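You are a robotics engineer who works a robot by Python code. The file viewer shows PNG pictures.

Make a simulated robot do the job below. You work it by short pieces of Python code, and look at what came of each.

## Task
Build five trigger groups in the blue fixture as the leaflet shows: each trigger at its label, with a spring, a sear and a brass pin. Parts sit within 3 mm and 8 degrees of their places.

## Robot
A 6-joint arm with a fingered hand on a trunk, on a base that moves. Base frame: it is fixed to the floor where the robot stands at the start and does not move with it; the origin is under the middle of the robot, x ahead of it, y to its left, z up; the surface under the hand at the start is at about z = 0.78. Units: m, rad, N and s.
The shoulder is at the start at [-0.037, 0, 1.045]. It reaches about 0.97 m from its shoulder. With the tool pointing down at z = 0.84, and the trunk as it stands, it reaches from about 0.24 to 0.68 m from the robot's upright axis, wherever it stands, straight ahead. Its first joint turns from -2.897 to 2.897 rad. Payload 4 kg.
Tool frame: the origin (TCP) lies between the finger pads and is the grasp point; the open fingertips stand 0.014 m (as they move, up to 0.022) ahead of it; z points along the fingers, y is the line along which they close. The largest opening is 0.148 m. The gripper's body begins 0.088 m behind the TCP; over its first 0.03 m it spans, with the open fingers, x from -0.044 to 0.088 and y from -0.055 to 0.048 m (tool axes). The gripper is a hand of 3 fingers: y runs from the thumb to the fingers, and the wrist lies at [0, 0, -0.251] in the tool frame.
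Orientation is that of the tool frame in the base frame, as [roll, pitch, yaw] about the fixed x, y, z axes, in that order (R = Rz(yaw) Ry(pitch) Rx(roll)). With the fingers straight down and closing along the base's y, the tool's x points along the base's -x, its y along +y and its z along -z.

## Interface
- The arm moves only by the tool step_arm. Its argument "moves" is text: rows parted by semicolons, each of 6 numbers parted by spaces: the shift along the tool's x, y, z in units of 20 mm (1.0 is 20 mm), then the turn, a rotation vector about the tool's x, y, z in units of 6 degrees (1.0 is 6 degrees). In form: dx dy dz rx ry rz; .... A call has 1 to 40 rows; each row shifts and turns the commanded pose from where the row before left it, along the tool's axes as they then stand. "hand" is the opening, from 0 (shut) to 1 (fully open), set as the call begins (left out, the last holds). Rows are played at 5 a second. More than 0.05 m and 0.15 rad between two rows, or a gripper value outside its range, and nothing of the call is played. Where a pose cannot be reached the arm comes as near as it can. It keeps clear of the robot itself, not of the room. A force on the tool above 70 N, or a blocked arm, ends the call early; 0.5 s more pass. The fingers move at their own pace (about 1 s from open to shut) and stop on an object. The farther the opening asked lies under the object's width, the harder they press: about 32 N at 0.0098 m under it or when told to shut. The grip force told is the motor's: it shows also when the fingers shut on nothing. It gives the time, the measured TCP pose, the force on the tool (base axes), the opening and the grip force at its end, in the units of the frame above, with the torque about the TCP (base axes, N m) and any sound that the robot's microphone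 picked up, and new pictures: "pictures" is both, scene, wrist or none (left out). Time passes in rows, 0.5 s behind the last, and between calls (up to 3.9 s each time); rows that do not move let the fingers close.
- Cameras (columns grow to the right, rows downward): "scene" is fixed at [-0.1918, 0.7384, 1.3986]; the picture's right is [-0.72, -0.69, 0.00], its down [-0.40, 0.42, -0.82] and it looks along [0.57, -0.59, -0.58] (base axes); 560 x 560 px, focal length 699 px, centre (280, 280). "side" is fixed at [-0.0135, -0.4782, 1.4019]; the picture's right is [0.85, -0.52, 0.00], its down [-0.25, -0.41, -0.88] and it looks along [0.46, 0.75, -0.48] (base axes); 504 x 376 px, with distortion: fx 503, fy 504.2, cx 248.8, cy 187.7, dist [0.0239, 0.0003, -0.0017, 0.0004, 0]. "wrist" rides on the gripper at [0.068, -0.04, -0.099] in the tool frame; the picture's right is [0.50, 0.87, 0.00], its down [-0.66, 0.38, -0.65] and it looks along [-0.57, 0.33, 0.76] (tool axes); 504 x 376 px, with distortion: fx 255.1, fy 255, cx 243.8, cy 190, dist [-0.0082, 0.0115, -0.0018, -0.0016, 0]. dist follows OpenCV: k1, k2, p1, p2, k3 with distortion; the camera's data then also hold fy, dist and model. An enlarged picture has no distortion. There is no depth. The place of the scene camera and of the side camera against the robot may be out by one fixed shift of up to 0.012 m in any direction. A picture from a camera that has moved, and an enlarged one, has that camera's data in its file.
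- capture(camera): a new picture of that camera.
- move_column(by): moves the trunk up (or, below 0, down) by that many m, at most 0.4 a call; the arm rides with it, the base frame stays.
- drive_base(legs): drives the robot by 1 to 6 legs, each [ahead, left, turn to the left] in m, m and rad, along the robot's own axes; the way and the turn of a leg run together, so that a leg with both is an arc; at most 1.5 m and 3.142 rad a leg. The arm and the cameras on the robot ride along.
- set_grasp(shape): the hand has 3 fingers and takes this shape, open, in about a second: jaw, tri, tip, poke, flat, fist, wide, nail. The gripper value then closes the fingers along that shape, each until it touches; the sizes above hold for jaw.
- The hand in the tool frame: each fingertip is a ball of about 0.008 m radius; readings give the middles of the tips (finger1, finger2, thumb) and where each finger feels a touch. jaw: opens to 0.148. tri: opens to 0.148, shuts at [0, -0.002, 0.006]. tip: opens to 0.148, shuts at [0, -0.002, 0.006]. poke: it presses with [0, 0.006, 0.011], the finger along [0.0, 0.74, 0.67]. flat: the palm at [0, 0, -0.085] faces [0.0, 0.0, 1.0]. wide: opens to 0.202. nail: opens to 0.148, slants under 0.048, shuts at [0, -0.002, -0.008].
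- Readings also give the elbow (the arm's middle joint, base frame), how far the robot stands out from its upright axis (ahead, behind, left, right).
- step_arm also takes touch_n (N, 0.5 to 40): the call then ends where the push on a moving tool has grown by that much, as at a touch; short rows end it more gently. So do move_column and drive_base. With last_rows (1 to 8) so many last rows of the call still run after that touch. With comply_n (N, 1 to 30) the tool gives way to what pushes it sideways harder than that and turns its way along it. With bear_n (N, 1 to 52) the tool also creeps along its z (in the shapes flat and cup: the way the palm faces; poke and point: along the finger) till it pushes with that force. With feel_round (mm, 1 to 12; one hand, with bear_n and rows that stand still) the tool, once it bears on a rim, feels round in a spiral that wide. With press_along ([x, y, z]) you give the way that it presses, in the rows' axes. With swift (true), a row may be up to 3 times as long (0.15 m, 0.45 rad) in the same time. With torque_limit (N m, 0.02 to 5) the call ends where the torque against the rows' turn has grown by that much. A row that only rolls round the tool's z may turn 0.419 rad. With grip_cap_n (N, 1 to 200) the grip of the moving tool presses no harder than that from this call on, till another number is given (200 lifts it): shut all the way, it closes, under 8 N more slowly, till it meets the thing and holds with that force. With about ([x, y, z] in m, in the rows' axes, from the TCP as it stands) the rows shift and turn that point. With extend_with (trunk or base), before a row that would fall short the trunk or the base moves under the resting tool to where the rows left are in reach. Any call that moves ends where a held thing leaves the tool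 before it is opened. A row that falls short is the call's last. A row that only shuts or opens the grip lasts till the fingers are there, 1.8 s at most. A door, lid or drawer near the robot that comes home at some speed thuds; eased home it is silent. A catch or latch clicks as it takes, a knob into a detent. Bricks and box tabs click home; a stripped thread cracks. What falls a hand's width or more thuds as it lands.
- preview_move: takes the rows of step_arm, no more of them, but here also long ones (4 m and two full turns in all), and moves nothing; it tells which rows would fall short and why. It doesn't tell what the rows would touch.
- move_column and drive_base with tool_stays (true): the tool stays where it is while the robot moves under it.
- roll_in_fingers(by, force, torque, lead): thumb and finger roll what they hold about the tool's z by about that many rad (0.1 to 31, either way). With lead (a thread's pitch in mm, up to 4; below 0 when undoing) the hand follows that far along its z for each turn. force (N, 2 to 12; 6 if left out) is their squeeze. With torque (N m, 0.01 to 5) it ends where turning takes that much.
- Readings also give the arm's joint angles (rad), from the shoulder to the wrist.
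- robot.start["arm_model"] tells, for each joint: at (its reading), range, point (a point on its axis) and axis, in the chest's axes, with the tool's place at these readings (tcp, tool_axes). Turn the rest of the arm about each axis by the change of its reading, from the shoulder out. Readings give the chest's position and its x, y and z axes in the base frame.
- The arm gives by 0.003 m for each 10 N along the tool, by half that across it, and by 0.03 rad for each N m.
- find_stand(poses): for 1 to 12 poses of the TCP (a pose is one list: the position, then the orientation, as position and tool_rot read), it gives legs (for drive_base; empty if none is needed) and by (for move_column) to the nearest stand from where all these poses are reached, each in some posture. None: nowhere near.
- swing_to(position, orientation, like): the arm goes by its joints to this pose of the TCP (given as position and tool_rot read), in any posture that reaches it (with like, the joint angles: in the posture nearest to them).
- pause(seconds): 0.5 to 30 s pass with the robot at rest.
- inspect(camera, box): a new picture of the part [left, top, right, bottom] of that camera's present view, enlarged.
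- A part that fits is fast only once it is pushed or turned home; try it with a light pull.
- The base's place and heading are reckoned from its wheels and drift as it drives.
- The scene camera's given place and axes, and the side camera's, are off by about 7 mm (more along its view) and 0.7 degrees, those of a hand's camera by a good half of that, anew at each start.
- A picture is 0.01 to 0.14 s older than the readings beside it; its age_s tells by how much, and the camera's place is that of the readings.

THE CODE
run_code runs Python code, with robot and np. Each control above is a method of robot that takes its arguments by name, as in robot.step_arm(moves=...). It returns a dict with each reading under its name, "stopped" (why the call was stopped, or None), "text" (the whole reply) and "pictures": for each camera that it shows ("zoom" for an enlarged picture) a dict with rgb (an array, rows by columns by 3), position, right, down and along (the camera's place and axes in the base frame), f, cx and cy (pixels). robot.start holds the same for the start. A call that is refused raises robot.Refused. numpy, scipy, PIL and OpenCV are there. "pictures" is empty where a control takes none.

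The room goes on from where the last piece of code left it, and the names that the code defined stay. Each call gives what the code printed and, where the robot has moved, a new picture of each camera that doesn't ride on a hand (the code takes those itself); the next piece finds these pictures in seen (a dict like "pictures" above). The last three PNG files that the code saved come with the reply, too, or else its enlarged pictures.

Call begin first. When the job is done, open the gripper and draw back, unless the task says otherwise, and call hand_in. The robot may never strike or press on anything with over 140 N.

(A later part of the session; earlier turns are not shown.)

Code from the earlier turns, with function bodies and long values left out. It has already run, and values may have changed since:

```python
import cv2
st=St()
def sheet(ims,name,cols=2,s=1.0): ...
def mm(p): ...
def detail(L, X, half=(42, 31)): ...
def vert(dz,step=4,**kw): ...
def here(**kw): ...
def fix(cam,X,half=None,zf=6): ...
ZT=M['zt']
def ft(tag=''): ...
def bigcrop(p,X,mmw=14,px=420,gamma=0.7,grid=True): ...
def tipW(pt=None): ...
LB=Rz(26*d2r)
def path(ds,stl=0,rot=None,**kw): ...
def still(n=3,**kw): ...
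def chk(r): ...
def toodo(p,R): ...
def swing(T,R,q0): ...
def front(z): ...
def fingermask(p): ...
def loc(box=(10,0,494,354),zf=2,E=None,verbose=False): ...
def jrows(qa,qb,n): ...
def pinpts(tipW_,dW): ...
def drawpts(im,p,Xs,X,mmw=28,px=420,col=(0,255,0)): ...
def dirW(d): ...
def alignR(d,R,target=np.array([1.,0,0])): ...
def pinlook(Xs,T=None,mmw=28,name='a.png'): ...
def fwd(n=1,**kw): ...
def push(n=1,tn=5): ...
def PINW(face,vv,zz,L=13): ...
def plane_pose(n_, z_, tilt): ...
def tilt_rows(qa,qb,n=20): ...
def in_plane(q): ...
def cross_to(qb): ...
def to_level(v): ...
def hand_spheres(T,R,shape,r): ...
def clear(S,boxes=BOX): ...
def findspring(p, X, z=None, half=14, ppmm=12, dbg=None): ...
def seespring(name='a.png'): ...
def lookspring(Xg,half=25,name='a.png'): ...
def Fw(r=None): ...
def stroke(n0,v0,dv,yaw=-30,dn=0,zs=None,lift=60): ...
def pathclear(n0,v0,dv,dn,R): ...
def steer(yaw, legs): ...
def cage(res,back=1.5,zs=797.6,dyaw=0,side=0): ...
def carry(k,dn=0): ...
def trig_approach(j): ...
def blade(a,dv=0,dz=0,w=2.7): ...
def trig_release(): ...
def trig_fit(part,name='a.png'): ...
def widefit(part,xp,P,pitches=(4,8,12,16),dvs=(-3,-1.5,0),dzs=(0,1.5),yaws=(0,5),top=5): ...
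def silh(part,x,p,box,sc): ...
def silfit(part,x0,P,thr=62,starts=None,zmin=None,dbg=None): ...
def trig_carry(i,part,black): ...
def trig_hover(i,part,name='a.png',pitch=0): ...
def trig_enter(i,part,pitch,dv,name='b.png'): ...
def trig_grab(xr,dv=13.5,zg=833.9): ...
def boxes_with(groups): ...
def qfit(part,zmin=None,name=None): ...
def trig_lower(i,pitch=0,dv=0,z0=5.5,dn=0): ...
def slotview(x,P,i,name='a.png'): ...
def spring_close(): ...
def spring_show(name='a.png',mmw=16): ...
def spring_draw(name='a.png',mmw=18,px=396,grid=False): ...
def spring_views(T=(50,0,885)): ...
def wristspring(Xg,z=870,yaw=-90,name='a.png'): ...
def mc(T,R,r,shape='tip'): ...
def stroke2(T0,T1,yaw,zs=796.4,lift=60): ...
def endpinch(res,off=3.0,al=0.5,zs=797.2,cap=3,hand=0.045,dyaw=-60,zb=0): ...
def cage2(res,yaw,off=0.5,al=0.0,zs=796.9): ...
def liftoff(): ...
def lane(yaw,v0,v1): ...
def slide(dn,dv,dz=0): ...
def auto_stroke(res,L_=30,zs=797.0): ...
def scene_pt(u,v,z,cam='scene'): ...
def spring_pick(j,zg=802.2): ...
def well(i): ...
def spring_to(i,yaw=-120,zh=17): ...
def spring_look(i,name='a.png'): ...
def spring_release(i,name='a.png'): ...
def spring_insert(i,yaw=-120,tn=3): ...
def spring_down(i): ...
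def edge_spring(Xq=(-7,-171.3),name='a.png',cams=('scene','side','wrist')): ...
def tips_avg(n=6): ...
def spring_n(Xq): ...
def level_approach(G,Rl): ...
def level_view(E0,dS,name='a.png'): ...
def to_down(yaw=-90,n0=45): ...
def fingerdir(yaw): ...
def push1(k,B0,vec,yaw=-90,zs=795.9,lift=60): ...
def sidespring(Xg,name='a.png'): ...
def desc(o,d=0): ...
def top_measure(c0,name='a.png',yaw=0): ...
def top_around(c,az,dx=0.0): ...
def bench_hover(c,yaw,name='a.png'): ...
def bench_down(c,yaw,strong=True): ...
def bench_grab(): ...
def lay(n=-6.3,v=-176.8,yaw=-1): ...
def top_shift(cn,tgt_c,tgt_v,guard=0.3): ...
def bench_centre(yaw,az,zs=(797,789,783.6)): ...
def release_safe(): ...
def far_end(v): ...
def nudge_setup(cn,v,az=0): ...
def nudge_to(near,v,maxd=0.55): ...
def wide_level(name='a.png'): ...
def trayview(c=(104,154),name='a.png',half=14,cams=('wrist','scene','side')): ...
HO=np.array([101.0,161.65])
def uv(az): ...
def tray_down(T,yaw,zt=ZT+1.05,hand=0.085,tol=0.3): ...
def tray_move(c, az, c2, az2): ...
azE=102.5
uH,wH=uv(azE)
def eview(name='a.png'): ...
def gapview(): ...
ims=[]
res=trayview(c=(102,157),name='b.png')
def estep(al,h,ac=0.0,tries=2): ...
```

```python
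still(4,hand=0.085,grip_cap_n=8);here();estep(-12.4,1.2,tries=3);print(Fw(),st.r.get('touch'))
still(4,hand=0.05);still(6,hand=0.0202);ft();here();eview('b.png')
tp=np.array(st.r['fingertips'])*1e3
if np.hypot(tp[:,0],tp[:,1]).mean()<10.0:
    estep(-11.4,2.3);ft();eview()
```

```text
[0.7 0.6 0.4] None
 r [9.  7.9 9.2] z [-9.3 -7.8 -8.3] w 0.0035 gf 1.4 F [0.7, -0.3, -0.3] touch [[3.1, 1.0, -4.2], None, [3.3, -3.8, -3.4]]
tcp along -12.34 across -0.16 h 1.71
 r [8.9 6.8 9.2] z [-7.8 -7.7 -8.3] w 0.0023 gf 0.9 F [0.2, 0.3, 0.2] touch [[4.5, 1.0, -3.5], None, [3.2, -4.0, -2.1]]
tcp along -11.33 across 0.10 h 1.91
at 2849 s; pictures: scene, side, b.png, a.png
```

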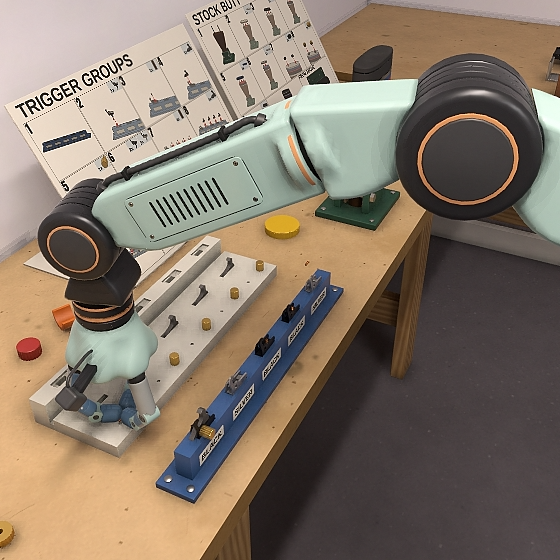

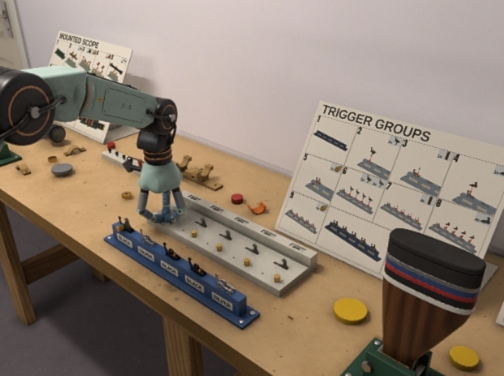

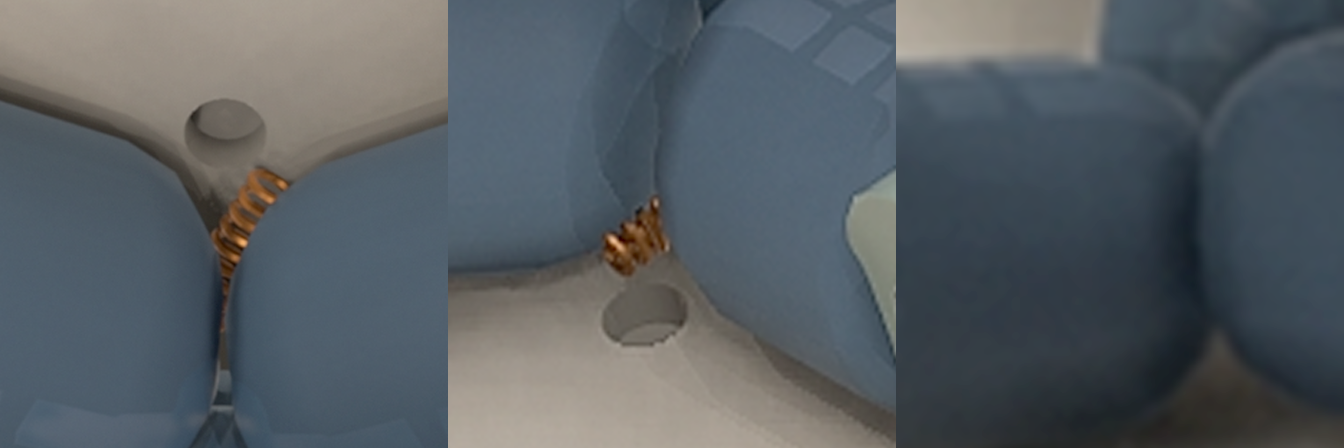

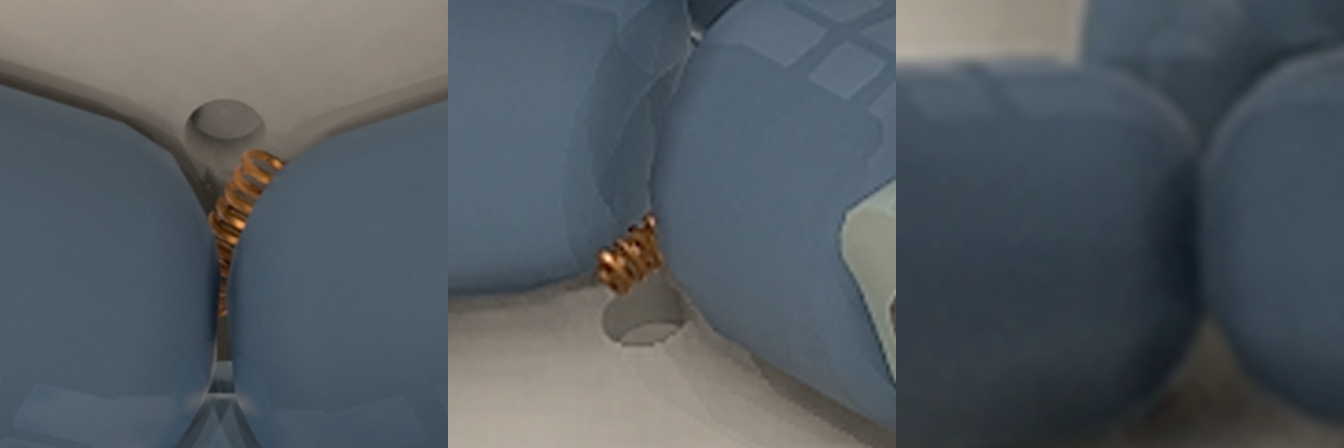

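```python
estep(-11.4,1.3);still(5,hand=0.05,grip_cap_n=4);still(3,hand=0.1);here();res=trayview(c=(102,157),name='b.png')
az=res['az'] if res['az']<0 else res['az']-180
res=tray_move(res['c'],az,HO-4.0*uH,azE-180)
print('rel along,across',(res['c']-HO)@uH,(res['c']-HO)@wH)
```

```text
{'c': array([101.96, 157.09]), 'az': -83.4, 'L': 11.6, 'W': 3.2}
fine 2 err [-0.04 -0.05  0.16] [ 4.  -2.1  3.5]
down [-0.1   0.15 -0.02] [-0.4  0.1  0.8] None [None, [-0.0128, 0.0071, -0.0001], None]
 r [10.7  9.2  9.1] z [-8.7 -8.  -7.7] w 0.0018 gf 4.1 F [0.6, -0.1, 0.9] touch [[6.0, -1.0, -0.6], [-5.2, -0.2, -0.9], [0.9, -3.6, -2.0]]
err [-0.11  0.2   0.19]
 r [10.7  7.7  9.1] z [-8.7 -7.5 -7.7] w 0.0024 gf 4.3 F [-0.2, -0.2, 2.1] touch [[5.9, 0.3, -1.6], [-5.0, -0.7, -3.0], [0.4, -3.2, -1.6]]
{'c': array([101.5 , 158.06]), 'az': -78.4, 'L': 11.5, 'W': 3.4}
rel along,across -3.6131224725296156 0.2888702104778231
at 2871 s; pictures: scene, side, b.png, a.png
```

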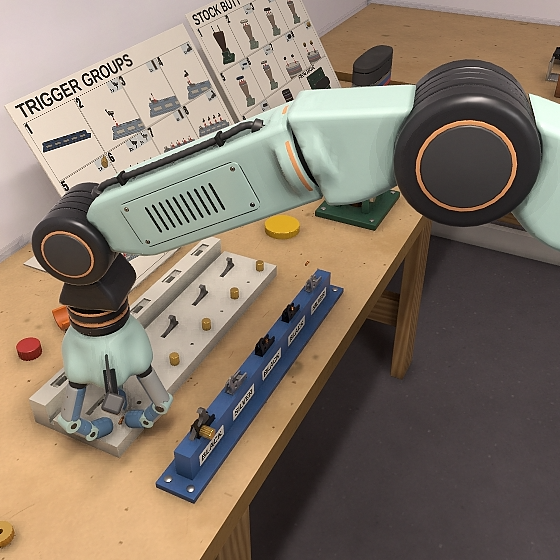

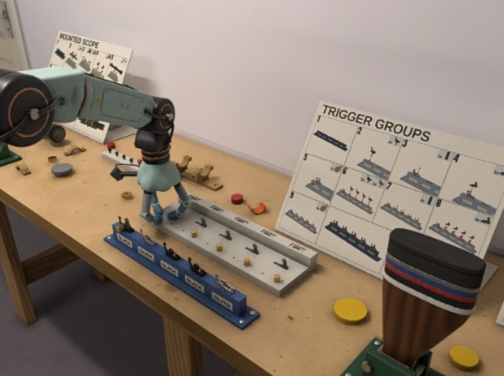

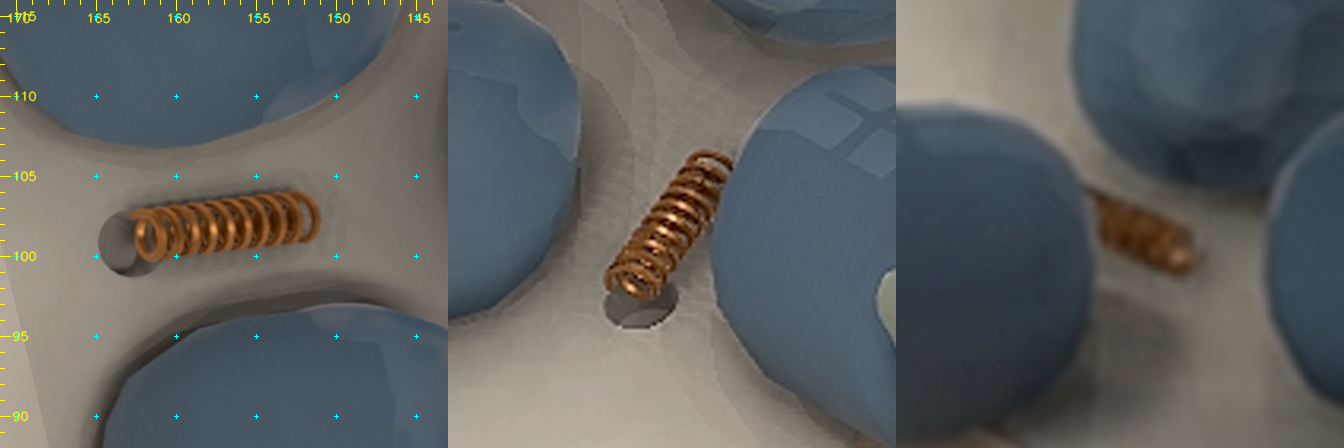

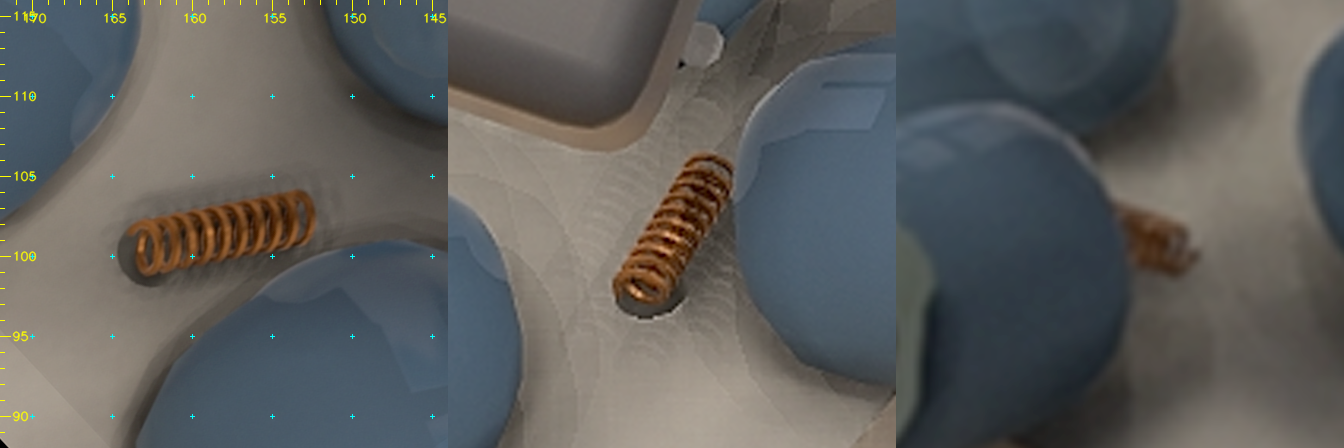

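```python
x=tray_down(HO-11.2*uH+0.15*wH,azE-210,zt=ZT+1.05,tol=0.33)
still(4,hand=0.05,grip_cap_n=2);still(6,hand=0.0);ft();here();eview('b.png')
still(6,hand=0.0205);ft();here();eview('c.png')
estep(-11.2,3.2,0.1);ft();eview()
```

```text
fine 15 err [ 0.12 -0.36  0.  ] [ 2.3 -1.1  3. ]
down [-0.1   0.37  0.22] [ 0.6 -0.6  0.3] None [None, [-0.0138, 0.0068, 0.0], None]
 r [8.  8.  7.3] z [-7.4 -8.9 -7.6] w 0.0003 gf 2.4 F [-1.2, -0.5, 0.8] touch [[3.6, 1.4, -2.9], None, None]
tcp along -10.77 across 0.26 h 1.42
 r [ 9.4  9.2 10. ] z [-7.9 -8.5 -8.2] w 0.0035 gf 0.0 F [0.0, 0.6, 0.8] touch None
tcp along -10.81 across 0.21 h 1.30
 r [10.4  9.2  9.7] z [-8.4 -8.5 -7.7] w 0.0028 gf 0.1 F [-0.5, 0.7, -0.1] touch [[6.3, -1.8, -0.6], None, [5.4, -5.0, -0.5]]
tcp along -10.33 across 0.40 h 3.53
at 2901 s; pictures: scene, side, b.png, c.png, a.png
```

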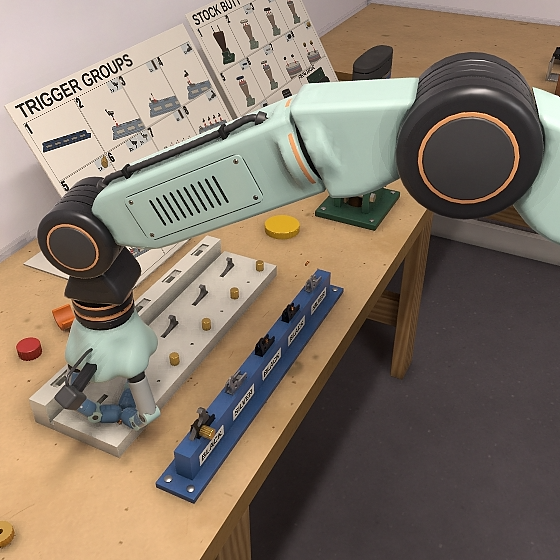

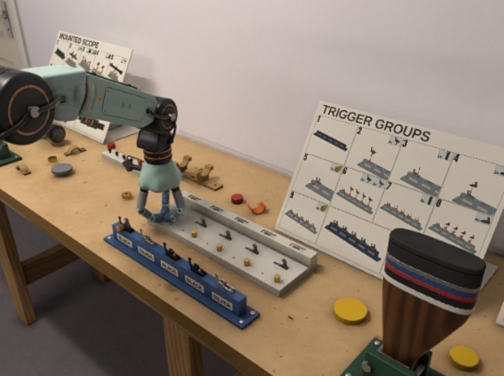

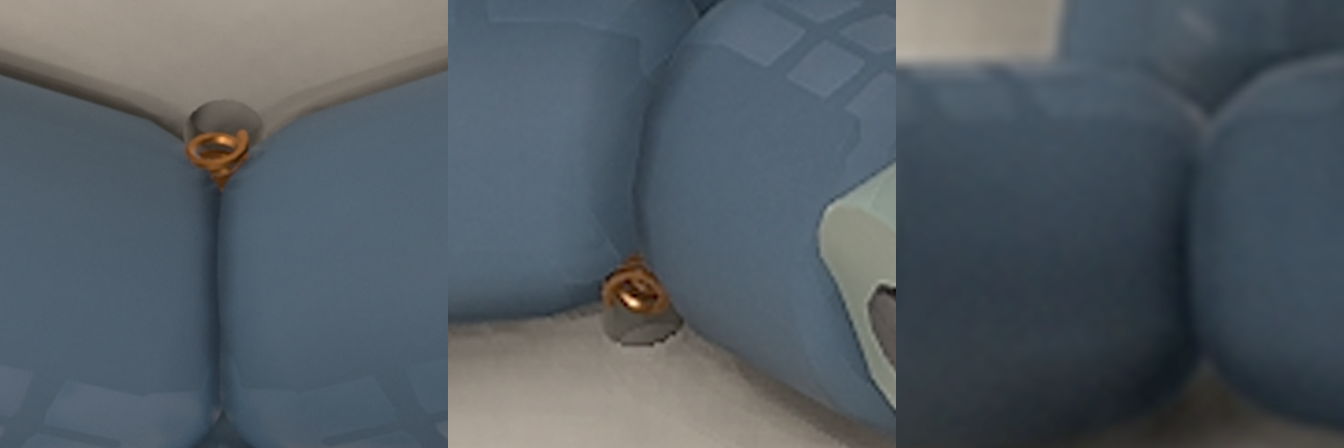

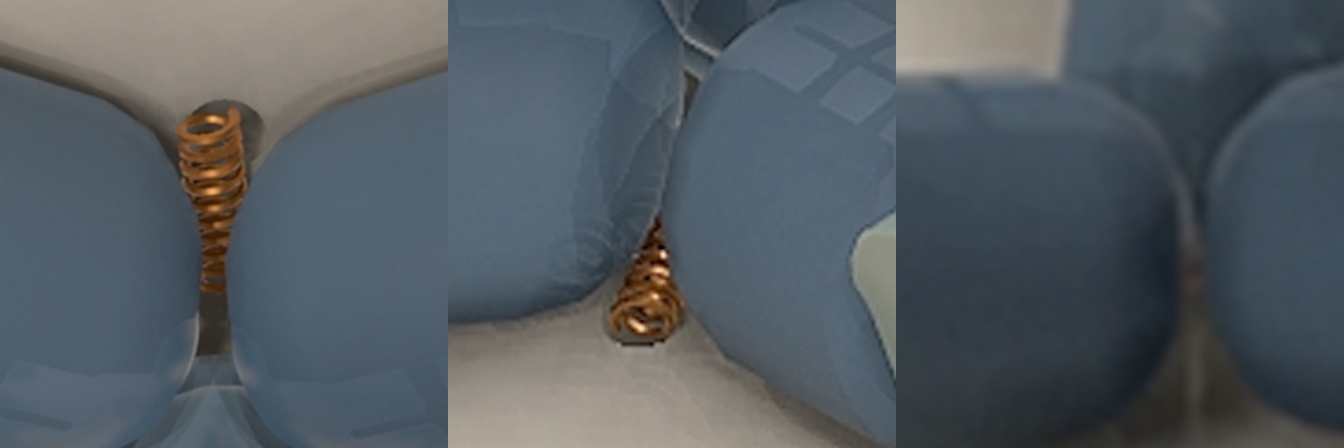

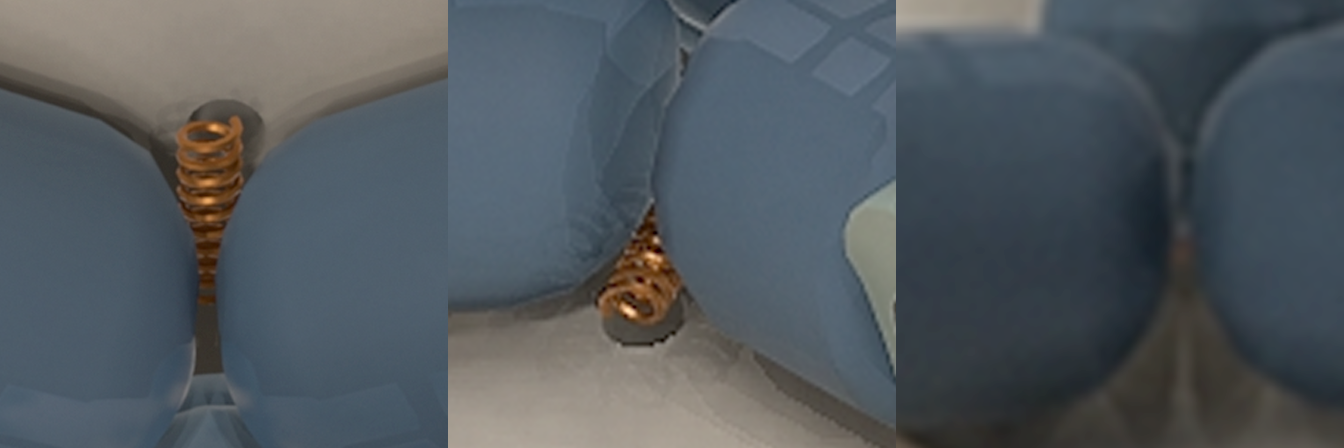

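```python
estep(-10.8,1.6,0.0,tries=3);still(4,hand=0.06,grip_cap_n=4);here();res=trayview(c=(102,157),name='b.png');print('rel along,across',(res['c']-HO)@uH,(res['c']-HO)@wH)
al=(res['c']-HO)@uH+0.3;ac=(res['c']-HO)@wH
x=tray_down(HO+(al-5.15+2.5-6.7)*uH+ac*wH,azE-210,zt=ZT+1.5,hand=0.06,tol=0.3)
still(7,hand=0.0202,grip_cap_n=4);ft();here();eview('c.png')
estep(-12.7,2.6,0.1);ft();estep(-11.9,3.6,0.0);ft();eview()
```

```text
{'c': array([100.69, 158.05]), 'az': -74.3, 'L': 11.6, 'W': 3.5}
rel along,across -3.447569345310942 1.0818343723843504
fine 7 err [-0.11 -0.02  0.36] [ 2.4 -1.3  2.9]
down [ 0.16  0.1  -0.36] [ 0.3  0.2 -0.7] None None
 r [8.8 6.7 9.9] z [ -9.1 -10.1  -9.1] w 0.0049 gf 4.1 F [-0.2, 0.0, -0.3] touch [[4.1, 0.9, -3.9], None, [3.0, -4.8, -3.6]]
tcp along -12.43 across 0.92 h 1.13
 r [8.8 6.7 9.9] z [ -9.1 -10.1  -9.1] w 0.0049 gf 4.7 F [-0.3, -0.7, -0.8] touch [[4.2, 0.0, -4.1], None, [2.2, -3.7, -2.9]]
 r [8.8 6.7 9.9] z [ -9.1 -10.1  -9.1] w 0.0049 gf 4.2 F [0.9, -0.3, 0.4] touch [[3.8, -0.7, -4.0], None, [3.2, -3.1, -3.2]]
tcp along -12.13 across -0.04 h 3.11
at 2923 s; pictures: scene, side, b.png, c.png, a.png
```

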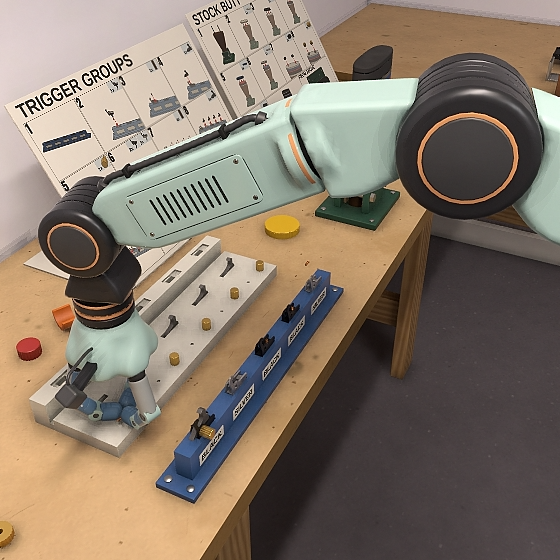

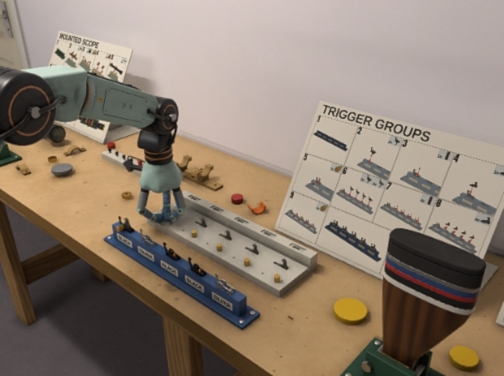

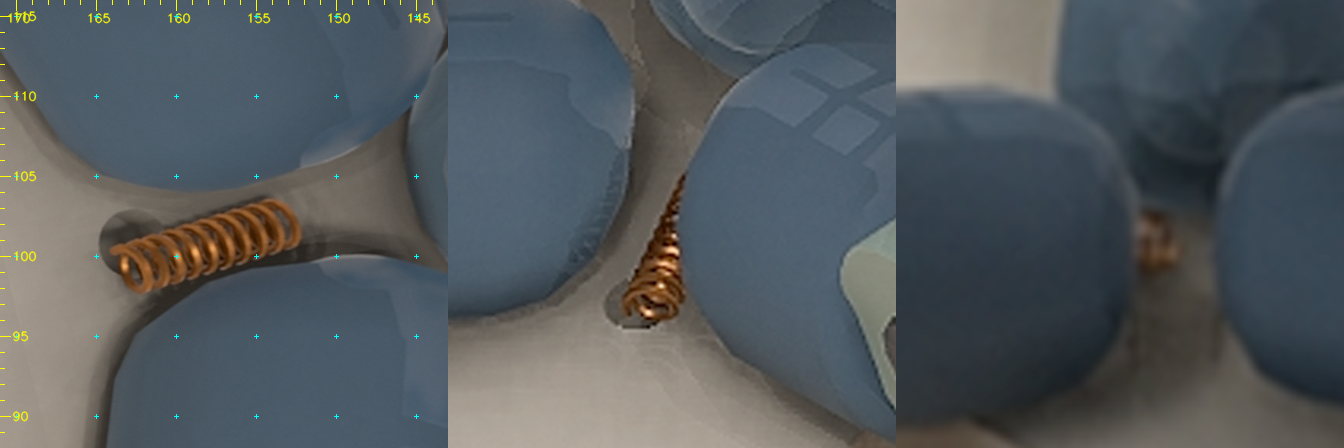

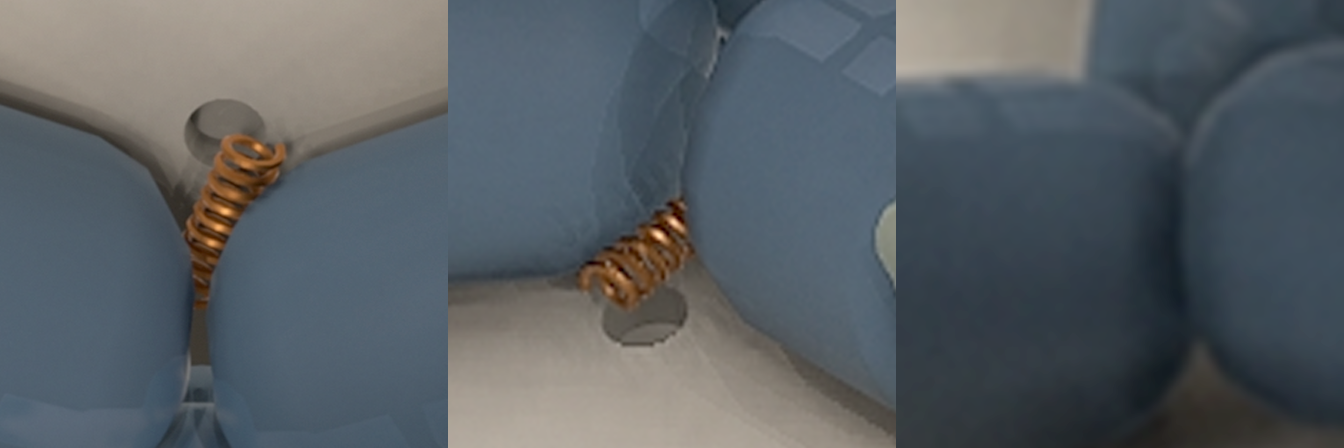

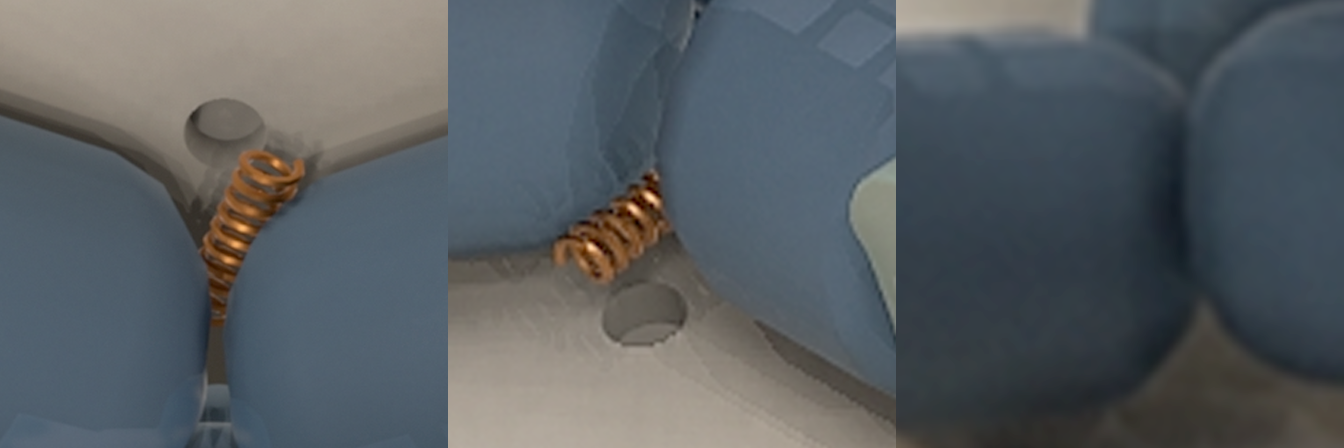

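```python
estep(-17,3.0,0.0);estep(-17,1.3,0.0,tries=3);still(5,hand=0.05,grip_cap_n=4);still(3,hand=0.1);here();chk(vert(6,step=1.5,stl=2));here()
def ends(c,name='b.png'):
    # centre, azimuth from the wrist view (gap side), with an ortho picture
    res=trayview(c=tuple(np.round(c)),name=name,cams=('wrist','scene'));a=res['az']%180;return res['c']+0.25*uv(a)[0],a
c,a=ends(HO-9*uH);print(c,a)
def scoop(c,a,rear=3.7):
    u,w=uv(a);x=tray_down(c-(5.15+rear)*u,a-210,zt=ZT+1.2,hand=0.075,tol=0.25)
    still(4,hand=0.05,grip_cap_n=2);still(6,hand=0.0);ft();here()
def hview(name='a.png'):
    x=mm(st.L['vp']);X=np.array([*(tipW(np.array([7.8,-4.5,0]))[:2]),x[2]]);P=[detail(st.L,X,(44,36)),fix('scene',X,half=(22,22))];ims=[]
    for p in P:
        im=bigcrop(p,X,24,448,gamma=0.75,grid=False);drawpts(im,p,X,np.array([tipW(np.array([0.866*s,-0.5*s,0])) for s in range(4,17,1)]),24,448);ims.append(im)
    sheet(ims,name,2);print('tcp along %.2f across %.2f h %.2f'%((x[:2]-HO)@uH,(x[:2]-HO)@wH,x[2]-ZT))
scoop(c,a);hview()
```

```text
{'c': array([103.31, 152.88]), 'az': 83.5, 'L': 11.3, 'W': 3.2}
[103.3383008  153.12839296] 83.5
fine 7 err [ 0.08 -0.04 -0.19] [-1.8 -1.6 -1.5]
down [-0.22  0.04  0.49] [-1.2 -0.1  0.2] None None
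 r [8.5 7.8 8.2] z [-7.9 -7.6 -7.7] w 0.0 gf 2.1 F [-0.8, 0.0, -0.1] touch [[2.9, 0.7, -2.3], None, [0.3, -3.4, -3.0]]
tcp along -17.10 across 2.66 h 1.74
at 2945 s; pictures: scene, side, b.png, a.png
```

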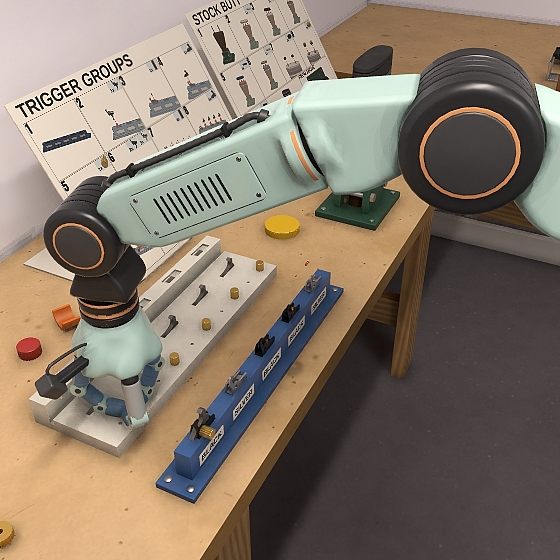

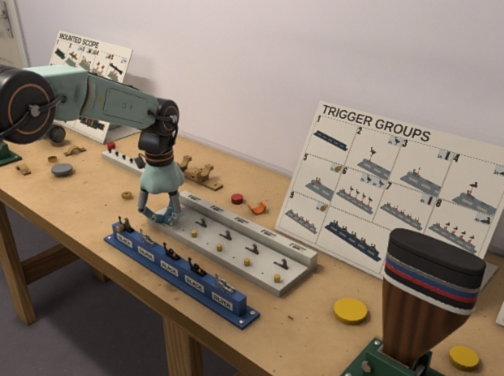

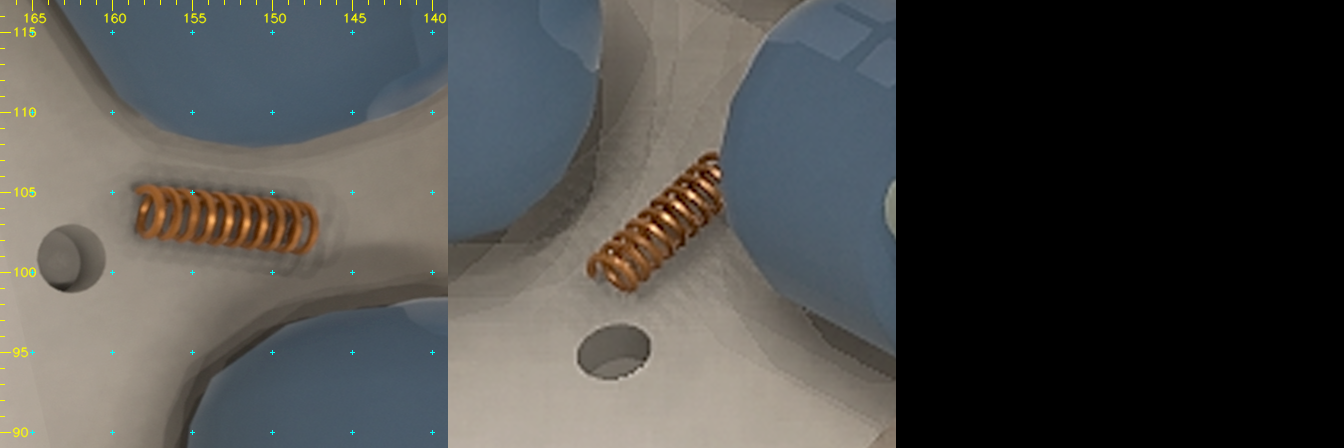

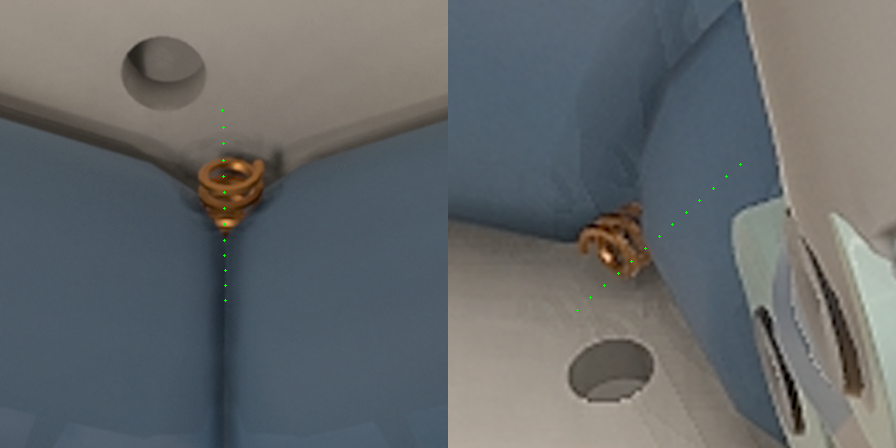

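```python
azE=83.5;uH,wH=uv(azE)
x=mm(st.L['vp']);estep((x[:2]-HO)@uH,3.6,(x[:2]-HO)@wH);estep(-12.3,3.6,0.2,tries=4);ft();eview('b.png')
x=mm(st.L['vp'])
if abs((x[:2]-HO)@wH-0.1)<0.6:
    still(6,hand=0.0205);ft();here();eview()
```

```text
r [8.5 7.8 8.2] z [-7.9 -7.6 -7.7] w 0.0 gf 1.7 F [0.1, 0.8, -0.8] touch [[2.9, 0.6, -3.0], None, [1.3, -1.9, -3.6]]
tcp along -12.02 across -0.10 h 3.61
 r [10.   9.9 10.2] z [-8.6 -7.2 -8.1] w 0.0033 gf 0.0 F [0.8, -0.6, -0.1] touch [[6.7, -2.5, -0.9], None, [5.0, -5.3, -1.3]]
tcp along -12.12 across -0.11 h 3.62
at 2950 s; pictures: scene, side, b.png, a.png
```

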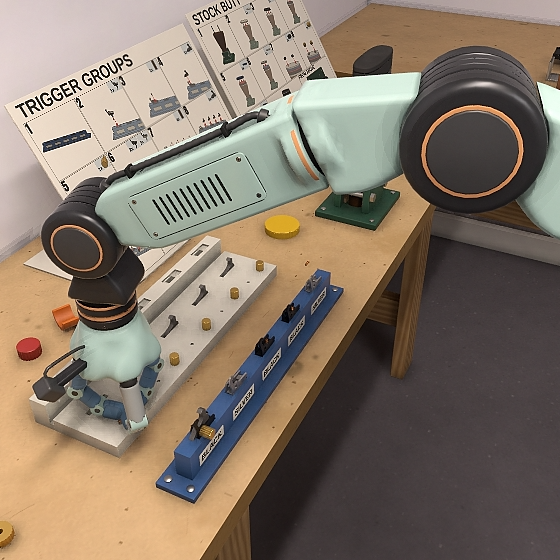

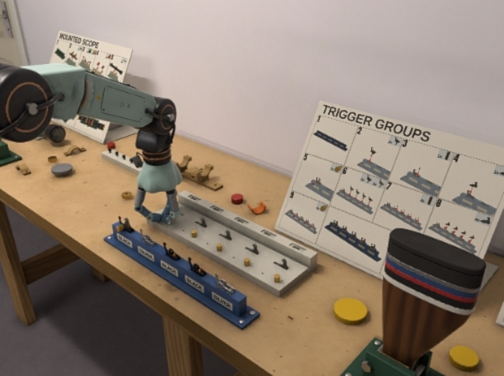

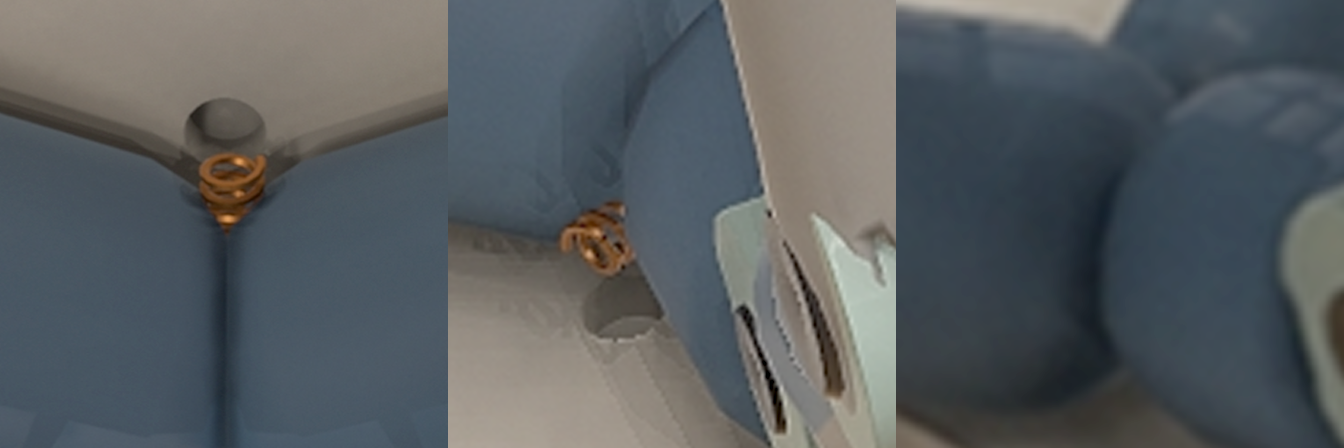

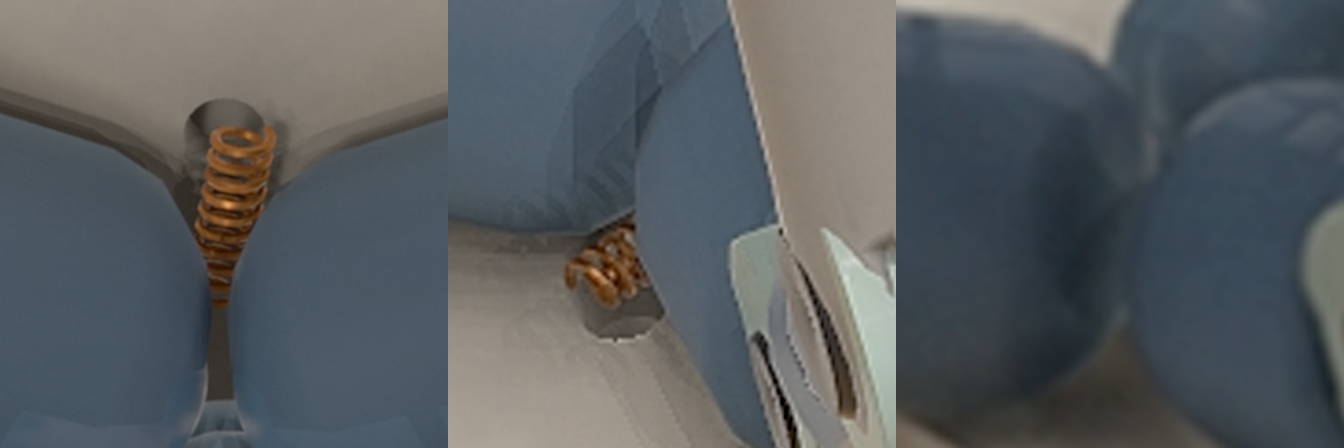

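```python
estep(-12.3,3.6,0.6,tries=3);estep(-12.3,1.55,0.6,tries=3);still(6);ft();here();eview('b.png')
x=mm(st.L['vp'])
estep(-12.3,x[2]-ZT+2,0.6);still(3);ft();here();eview()
```

```text
r [ 8.5  9.9 10.4] z [-9.  -7.2 -8.4] w 0.003 gf 0.1 F [0.1, 0.3, -0.1] touch None
tcp along -12.66 across 0.77 h 1.58
 r [ 8.5  9.9 10.4] z [-9.  -7.2 -8.4] w 0.003 gf 0.1 F [0.1, -0.2, 0.4] touch None
tcp along -13.20 across 1.58 h 3.59
at 2957 s; pictures: scene, side, b.png, a.png
```

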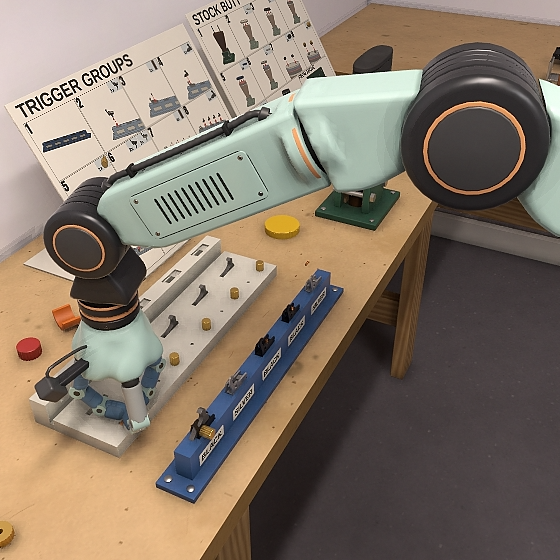

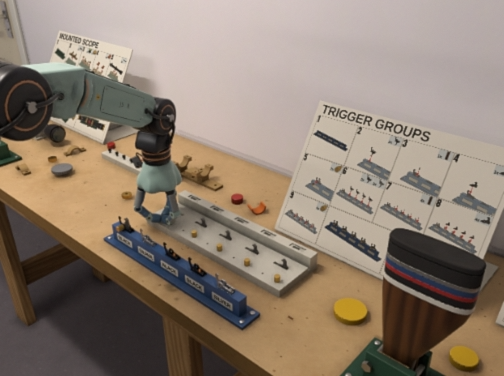

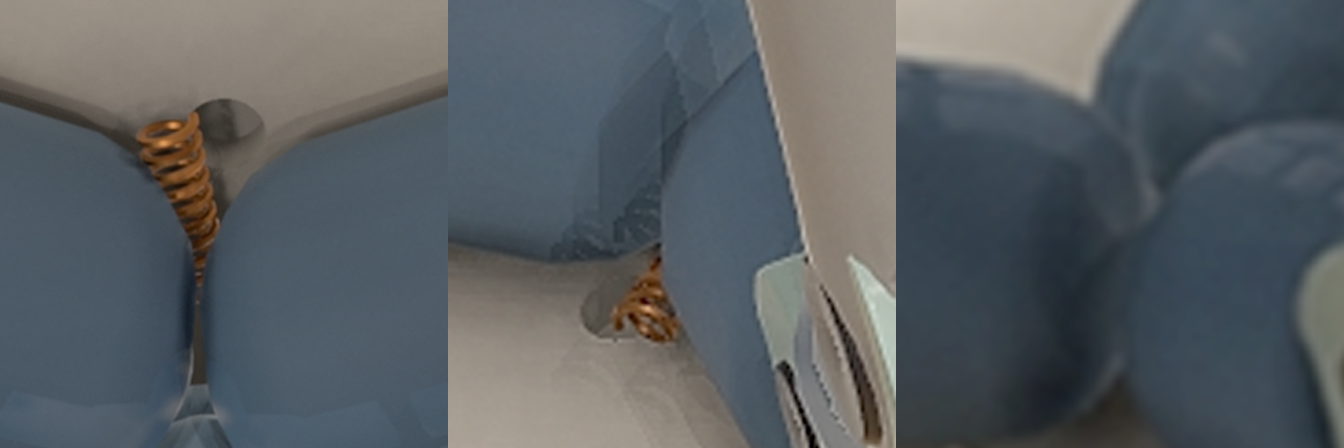

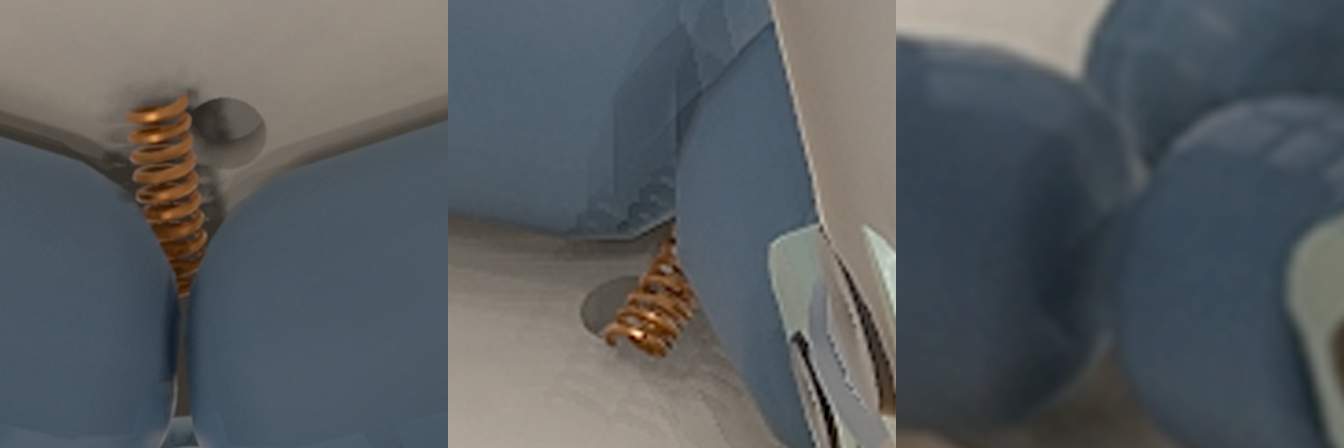

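```python
def eviews(wps,name='a.png',Xa=(-2,3,3.5)):
    ims=[];ims2=[]
    for al,ac,h in wps:
        estep(al,h,ac,tries=2);x=mm(st.L['vp']);print('tcp along %.2f across %.2f h %.2f'%((x[:2]-HO)@uH,(x[:2]-HO)@wH,x[2]-ZT),st.r.get('touch'))
        X=np.array([*(HO+Xa[0]*uH+Xa[1]*wH),ZT+Xa[2]])
        ims.append(bigcrop(detail(st.L,X,(44,36)),X,22,400,gamma=0.75,grid=False));ims2.append(bigcrop(fix('scene',X,half=(22,22)),X,22,400,gamma=0.75,grid=False))
    sheet(ims+ims2,name,len(ims))
eviews([(-11.3,2.2,3.6),(-10.2,2.8,4.9)])
```

```text
tcp along -11.56 across 1.87 h 3.79 None
tcp along -10.66 across 2.51 h 4.78 None
at 2961 s; pictures: scene, side, a.png
```

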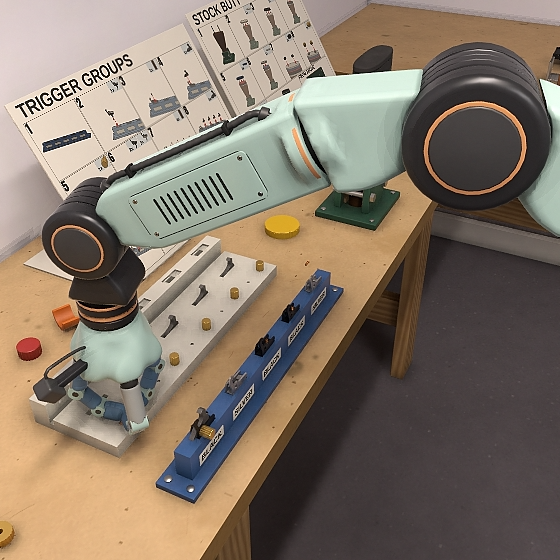

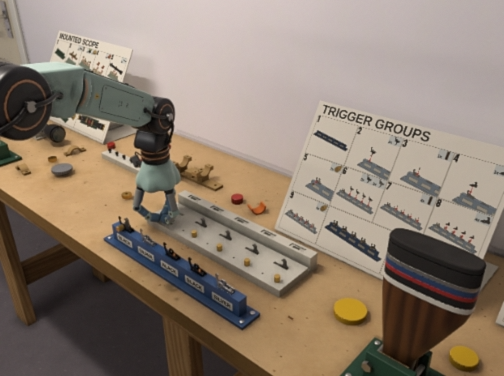

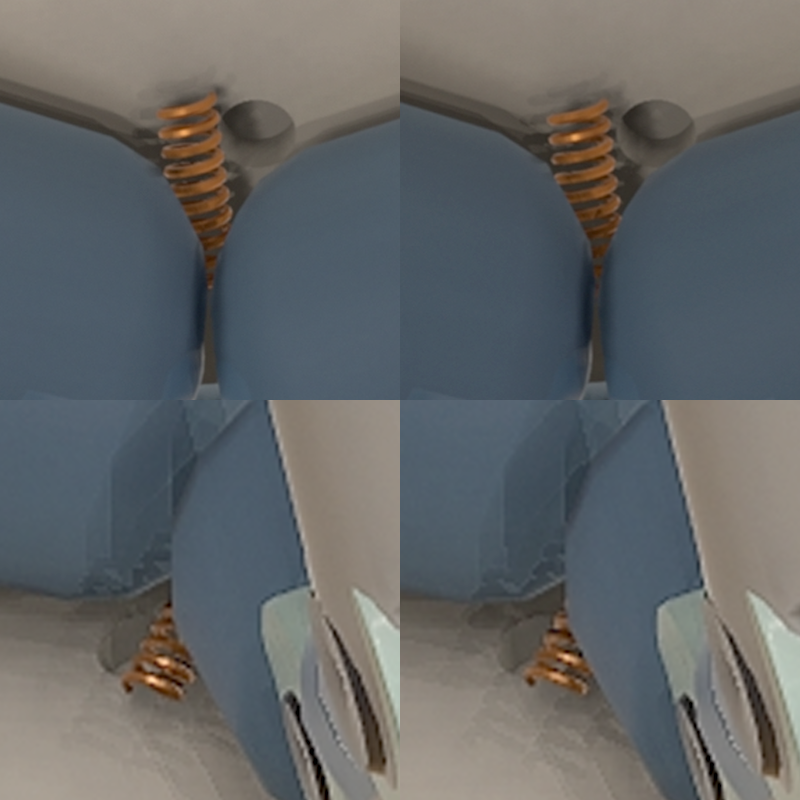

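```python
eviews([(-9.6,3.1,5.8),(-8.5,3.5,6.8),(-7.4,3.8,7.6)])
```

```text
tcp along -9.80 across 3.14 h 5.77 None
tcp along -8.95 across 3.70 h 6.77 None
tcp along -7.49 across 3.37 h 7.96 None
at 2963 s; pictures: scene, side, a.png
```

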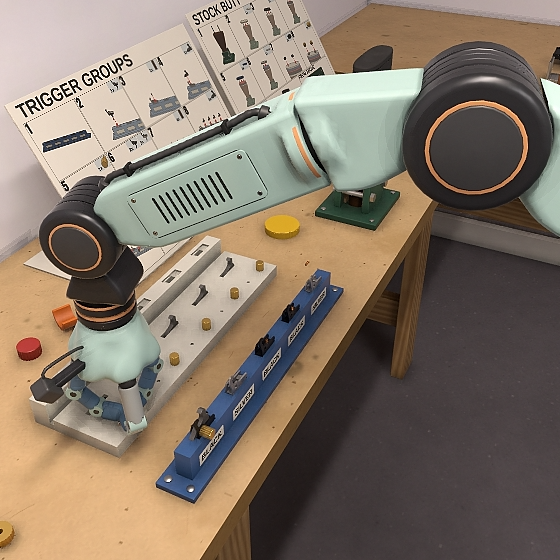

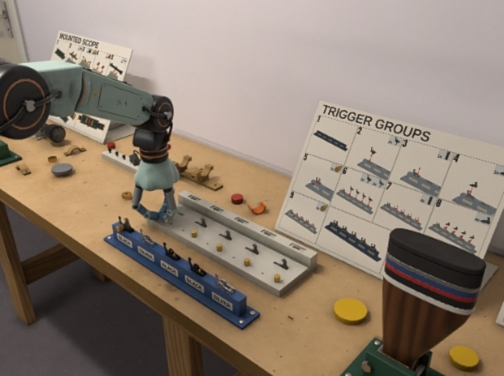

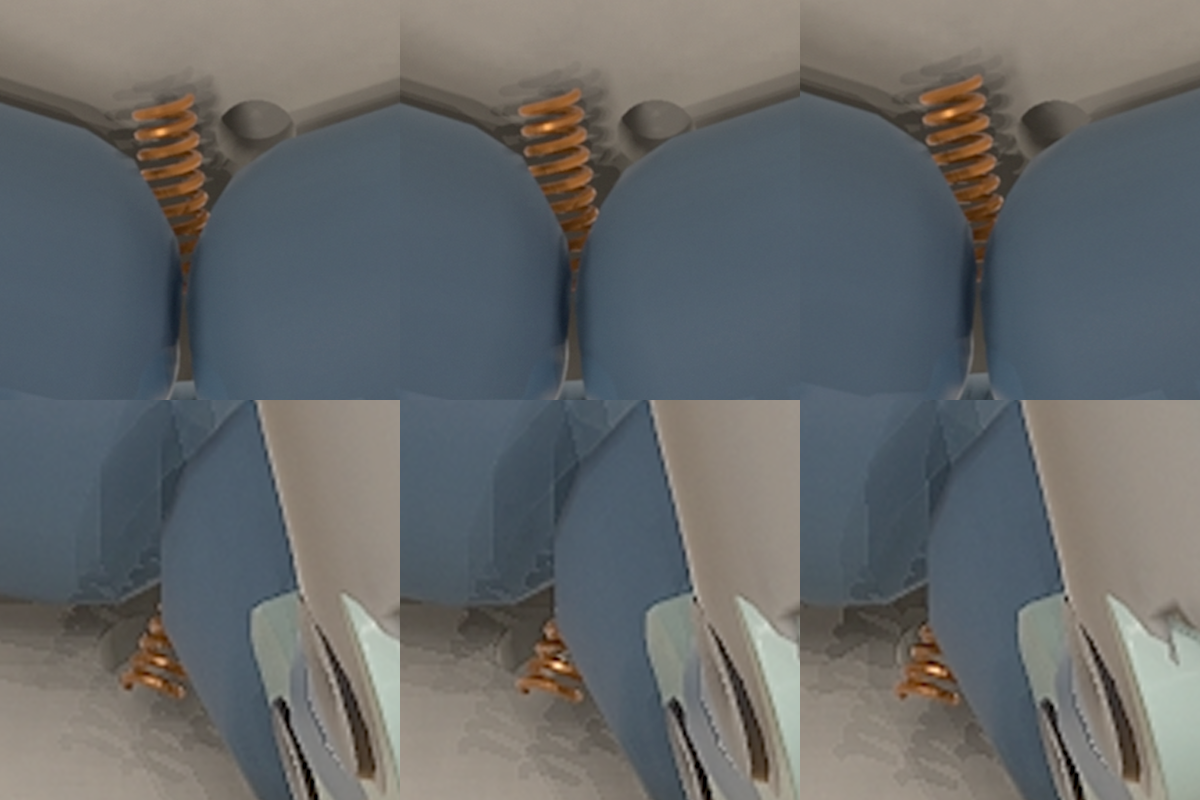

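```python
azE=93;uH,wH=uv(azE)
x=mm(st.L['vp']);a0,c0=(x[:2]-HO)@uH,(x[:2]-HO)@wH;print(a0,c0)
for f_ in (0.33,0.66): estep(a0+(-12.3-a0)*f_,8.0,c0+(0.2-c0)*f_,tries=1)
eviews([(-12.3,0.2,7.9),(-12.3,0.2,5.9)],Xa=(-4,0,3.0))
```

```text
-6.83320985207526 4.56239521105742
tcp along -12.15 across -0.19 h 8.10 None
tcp along -12.05 across -0.20 h 5.60 None
at 2968 s; pictures: scene, side, a.png
```

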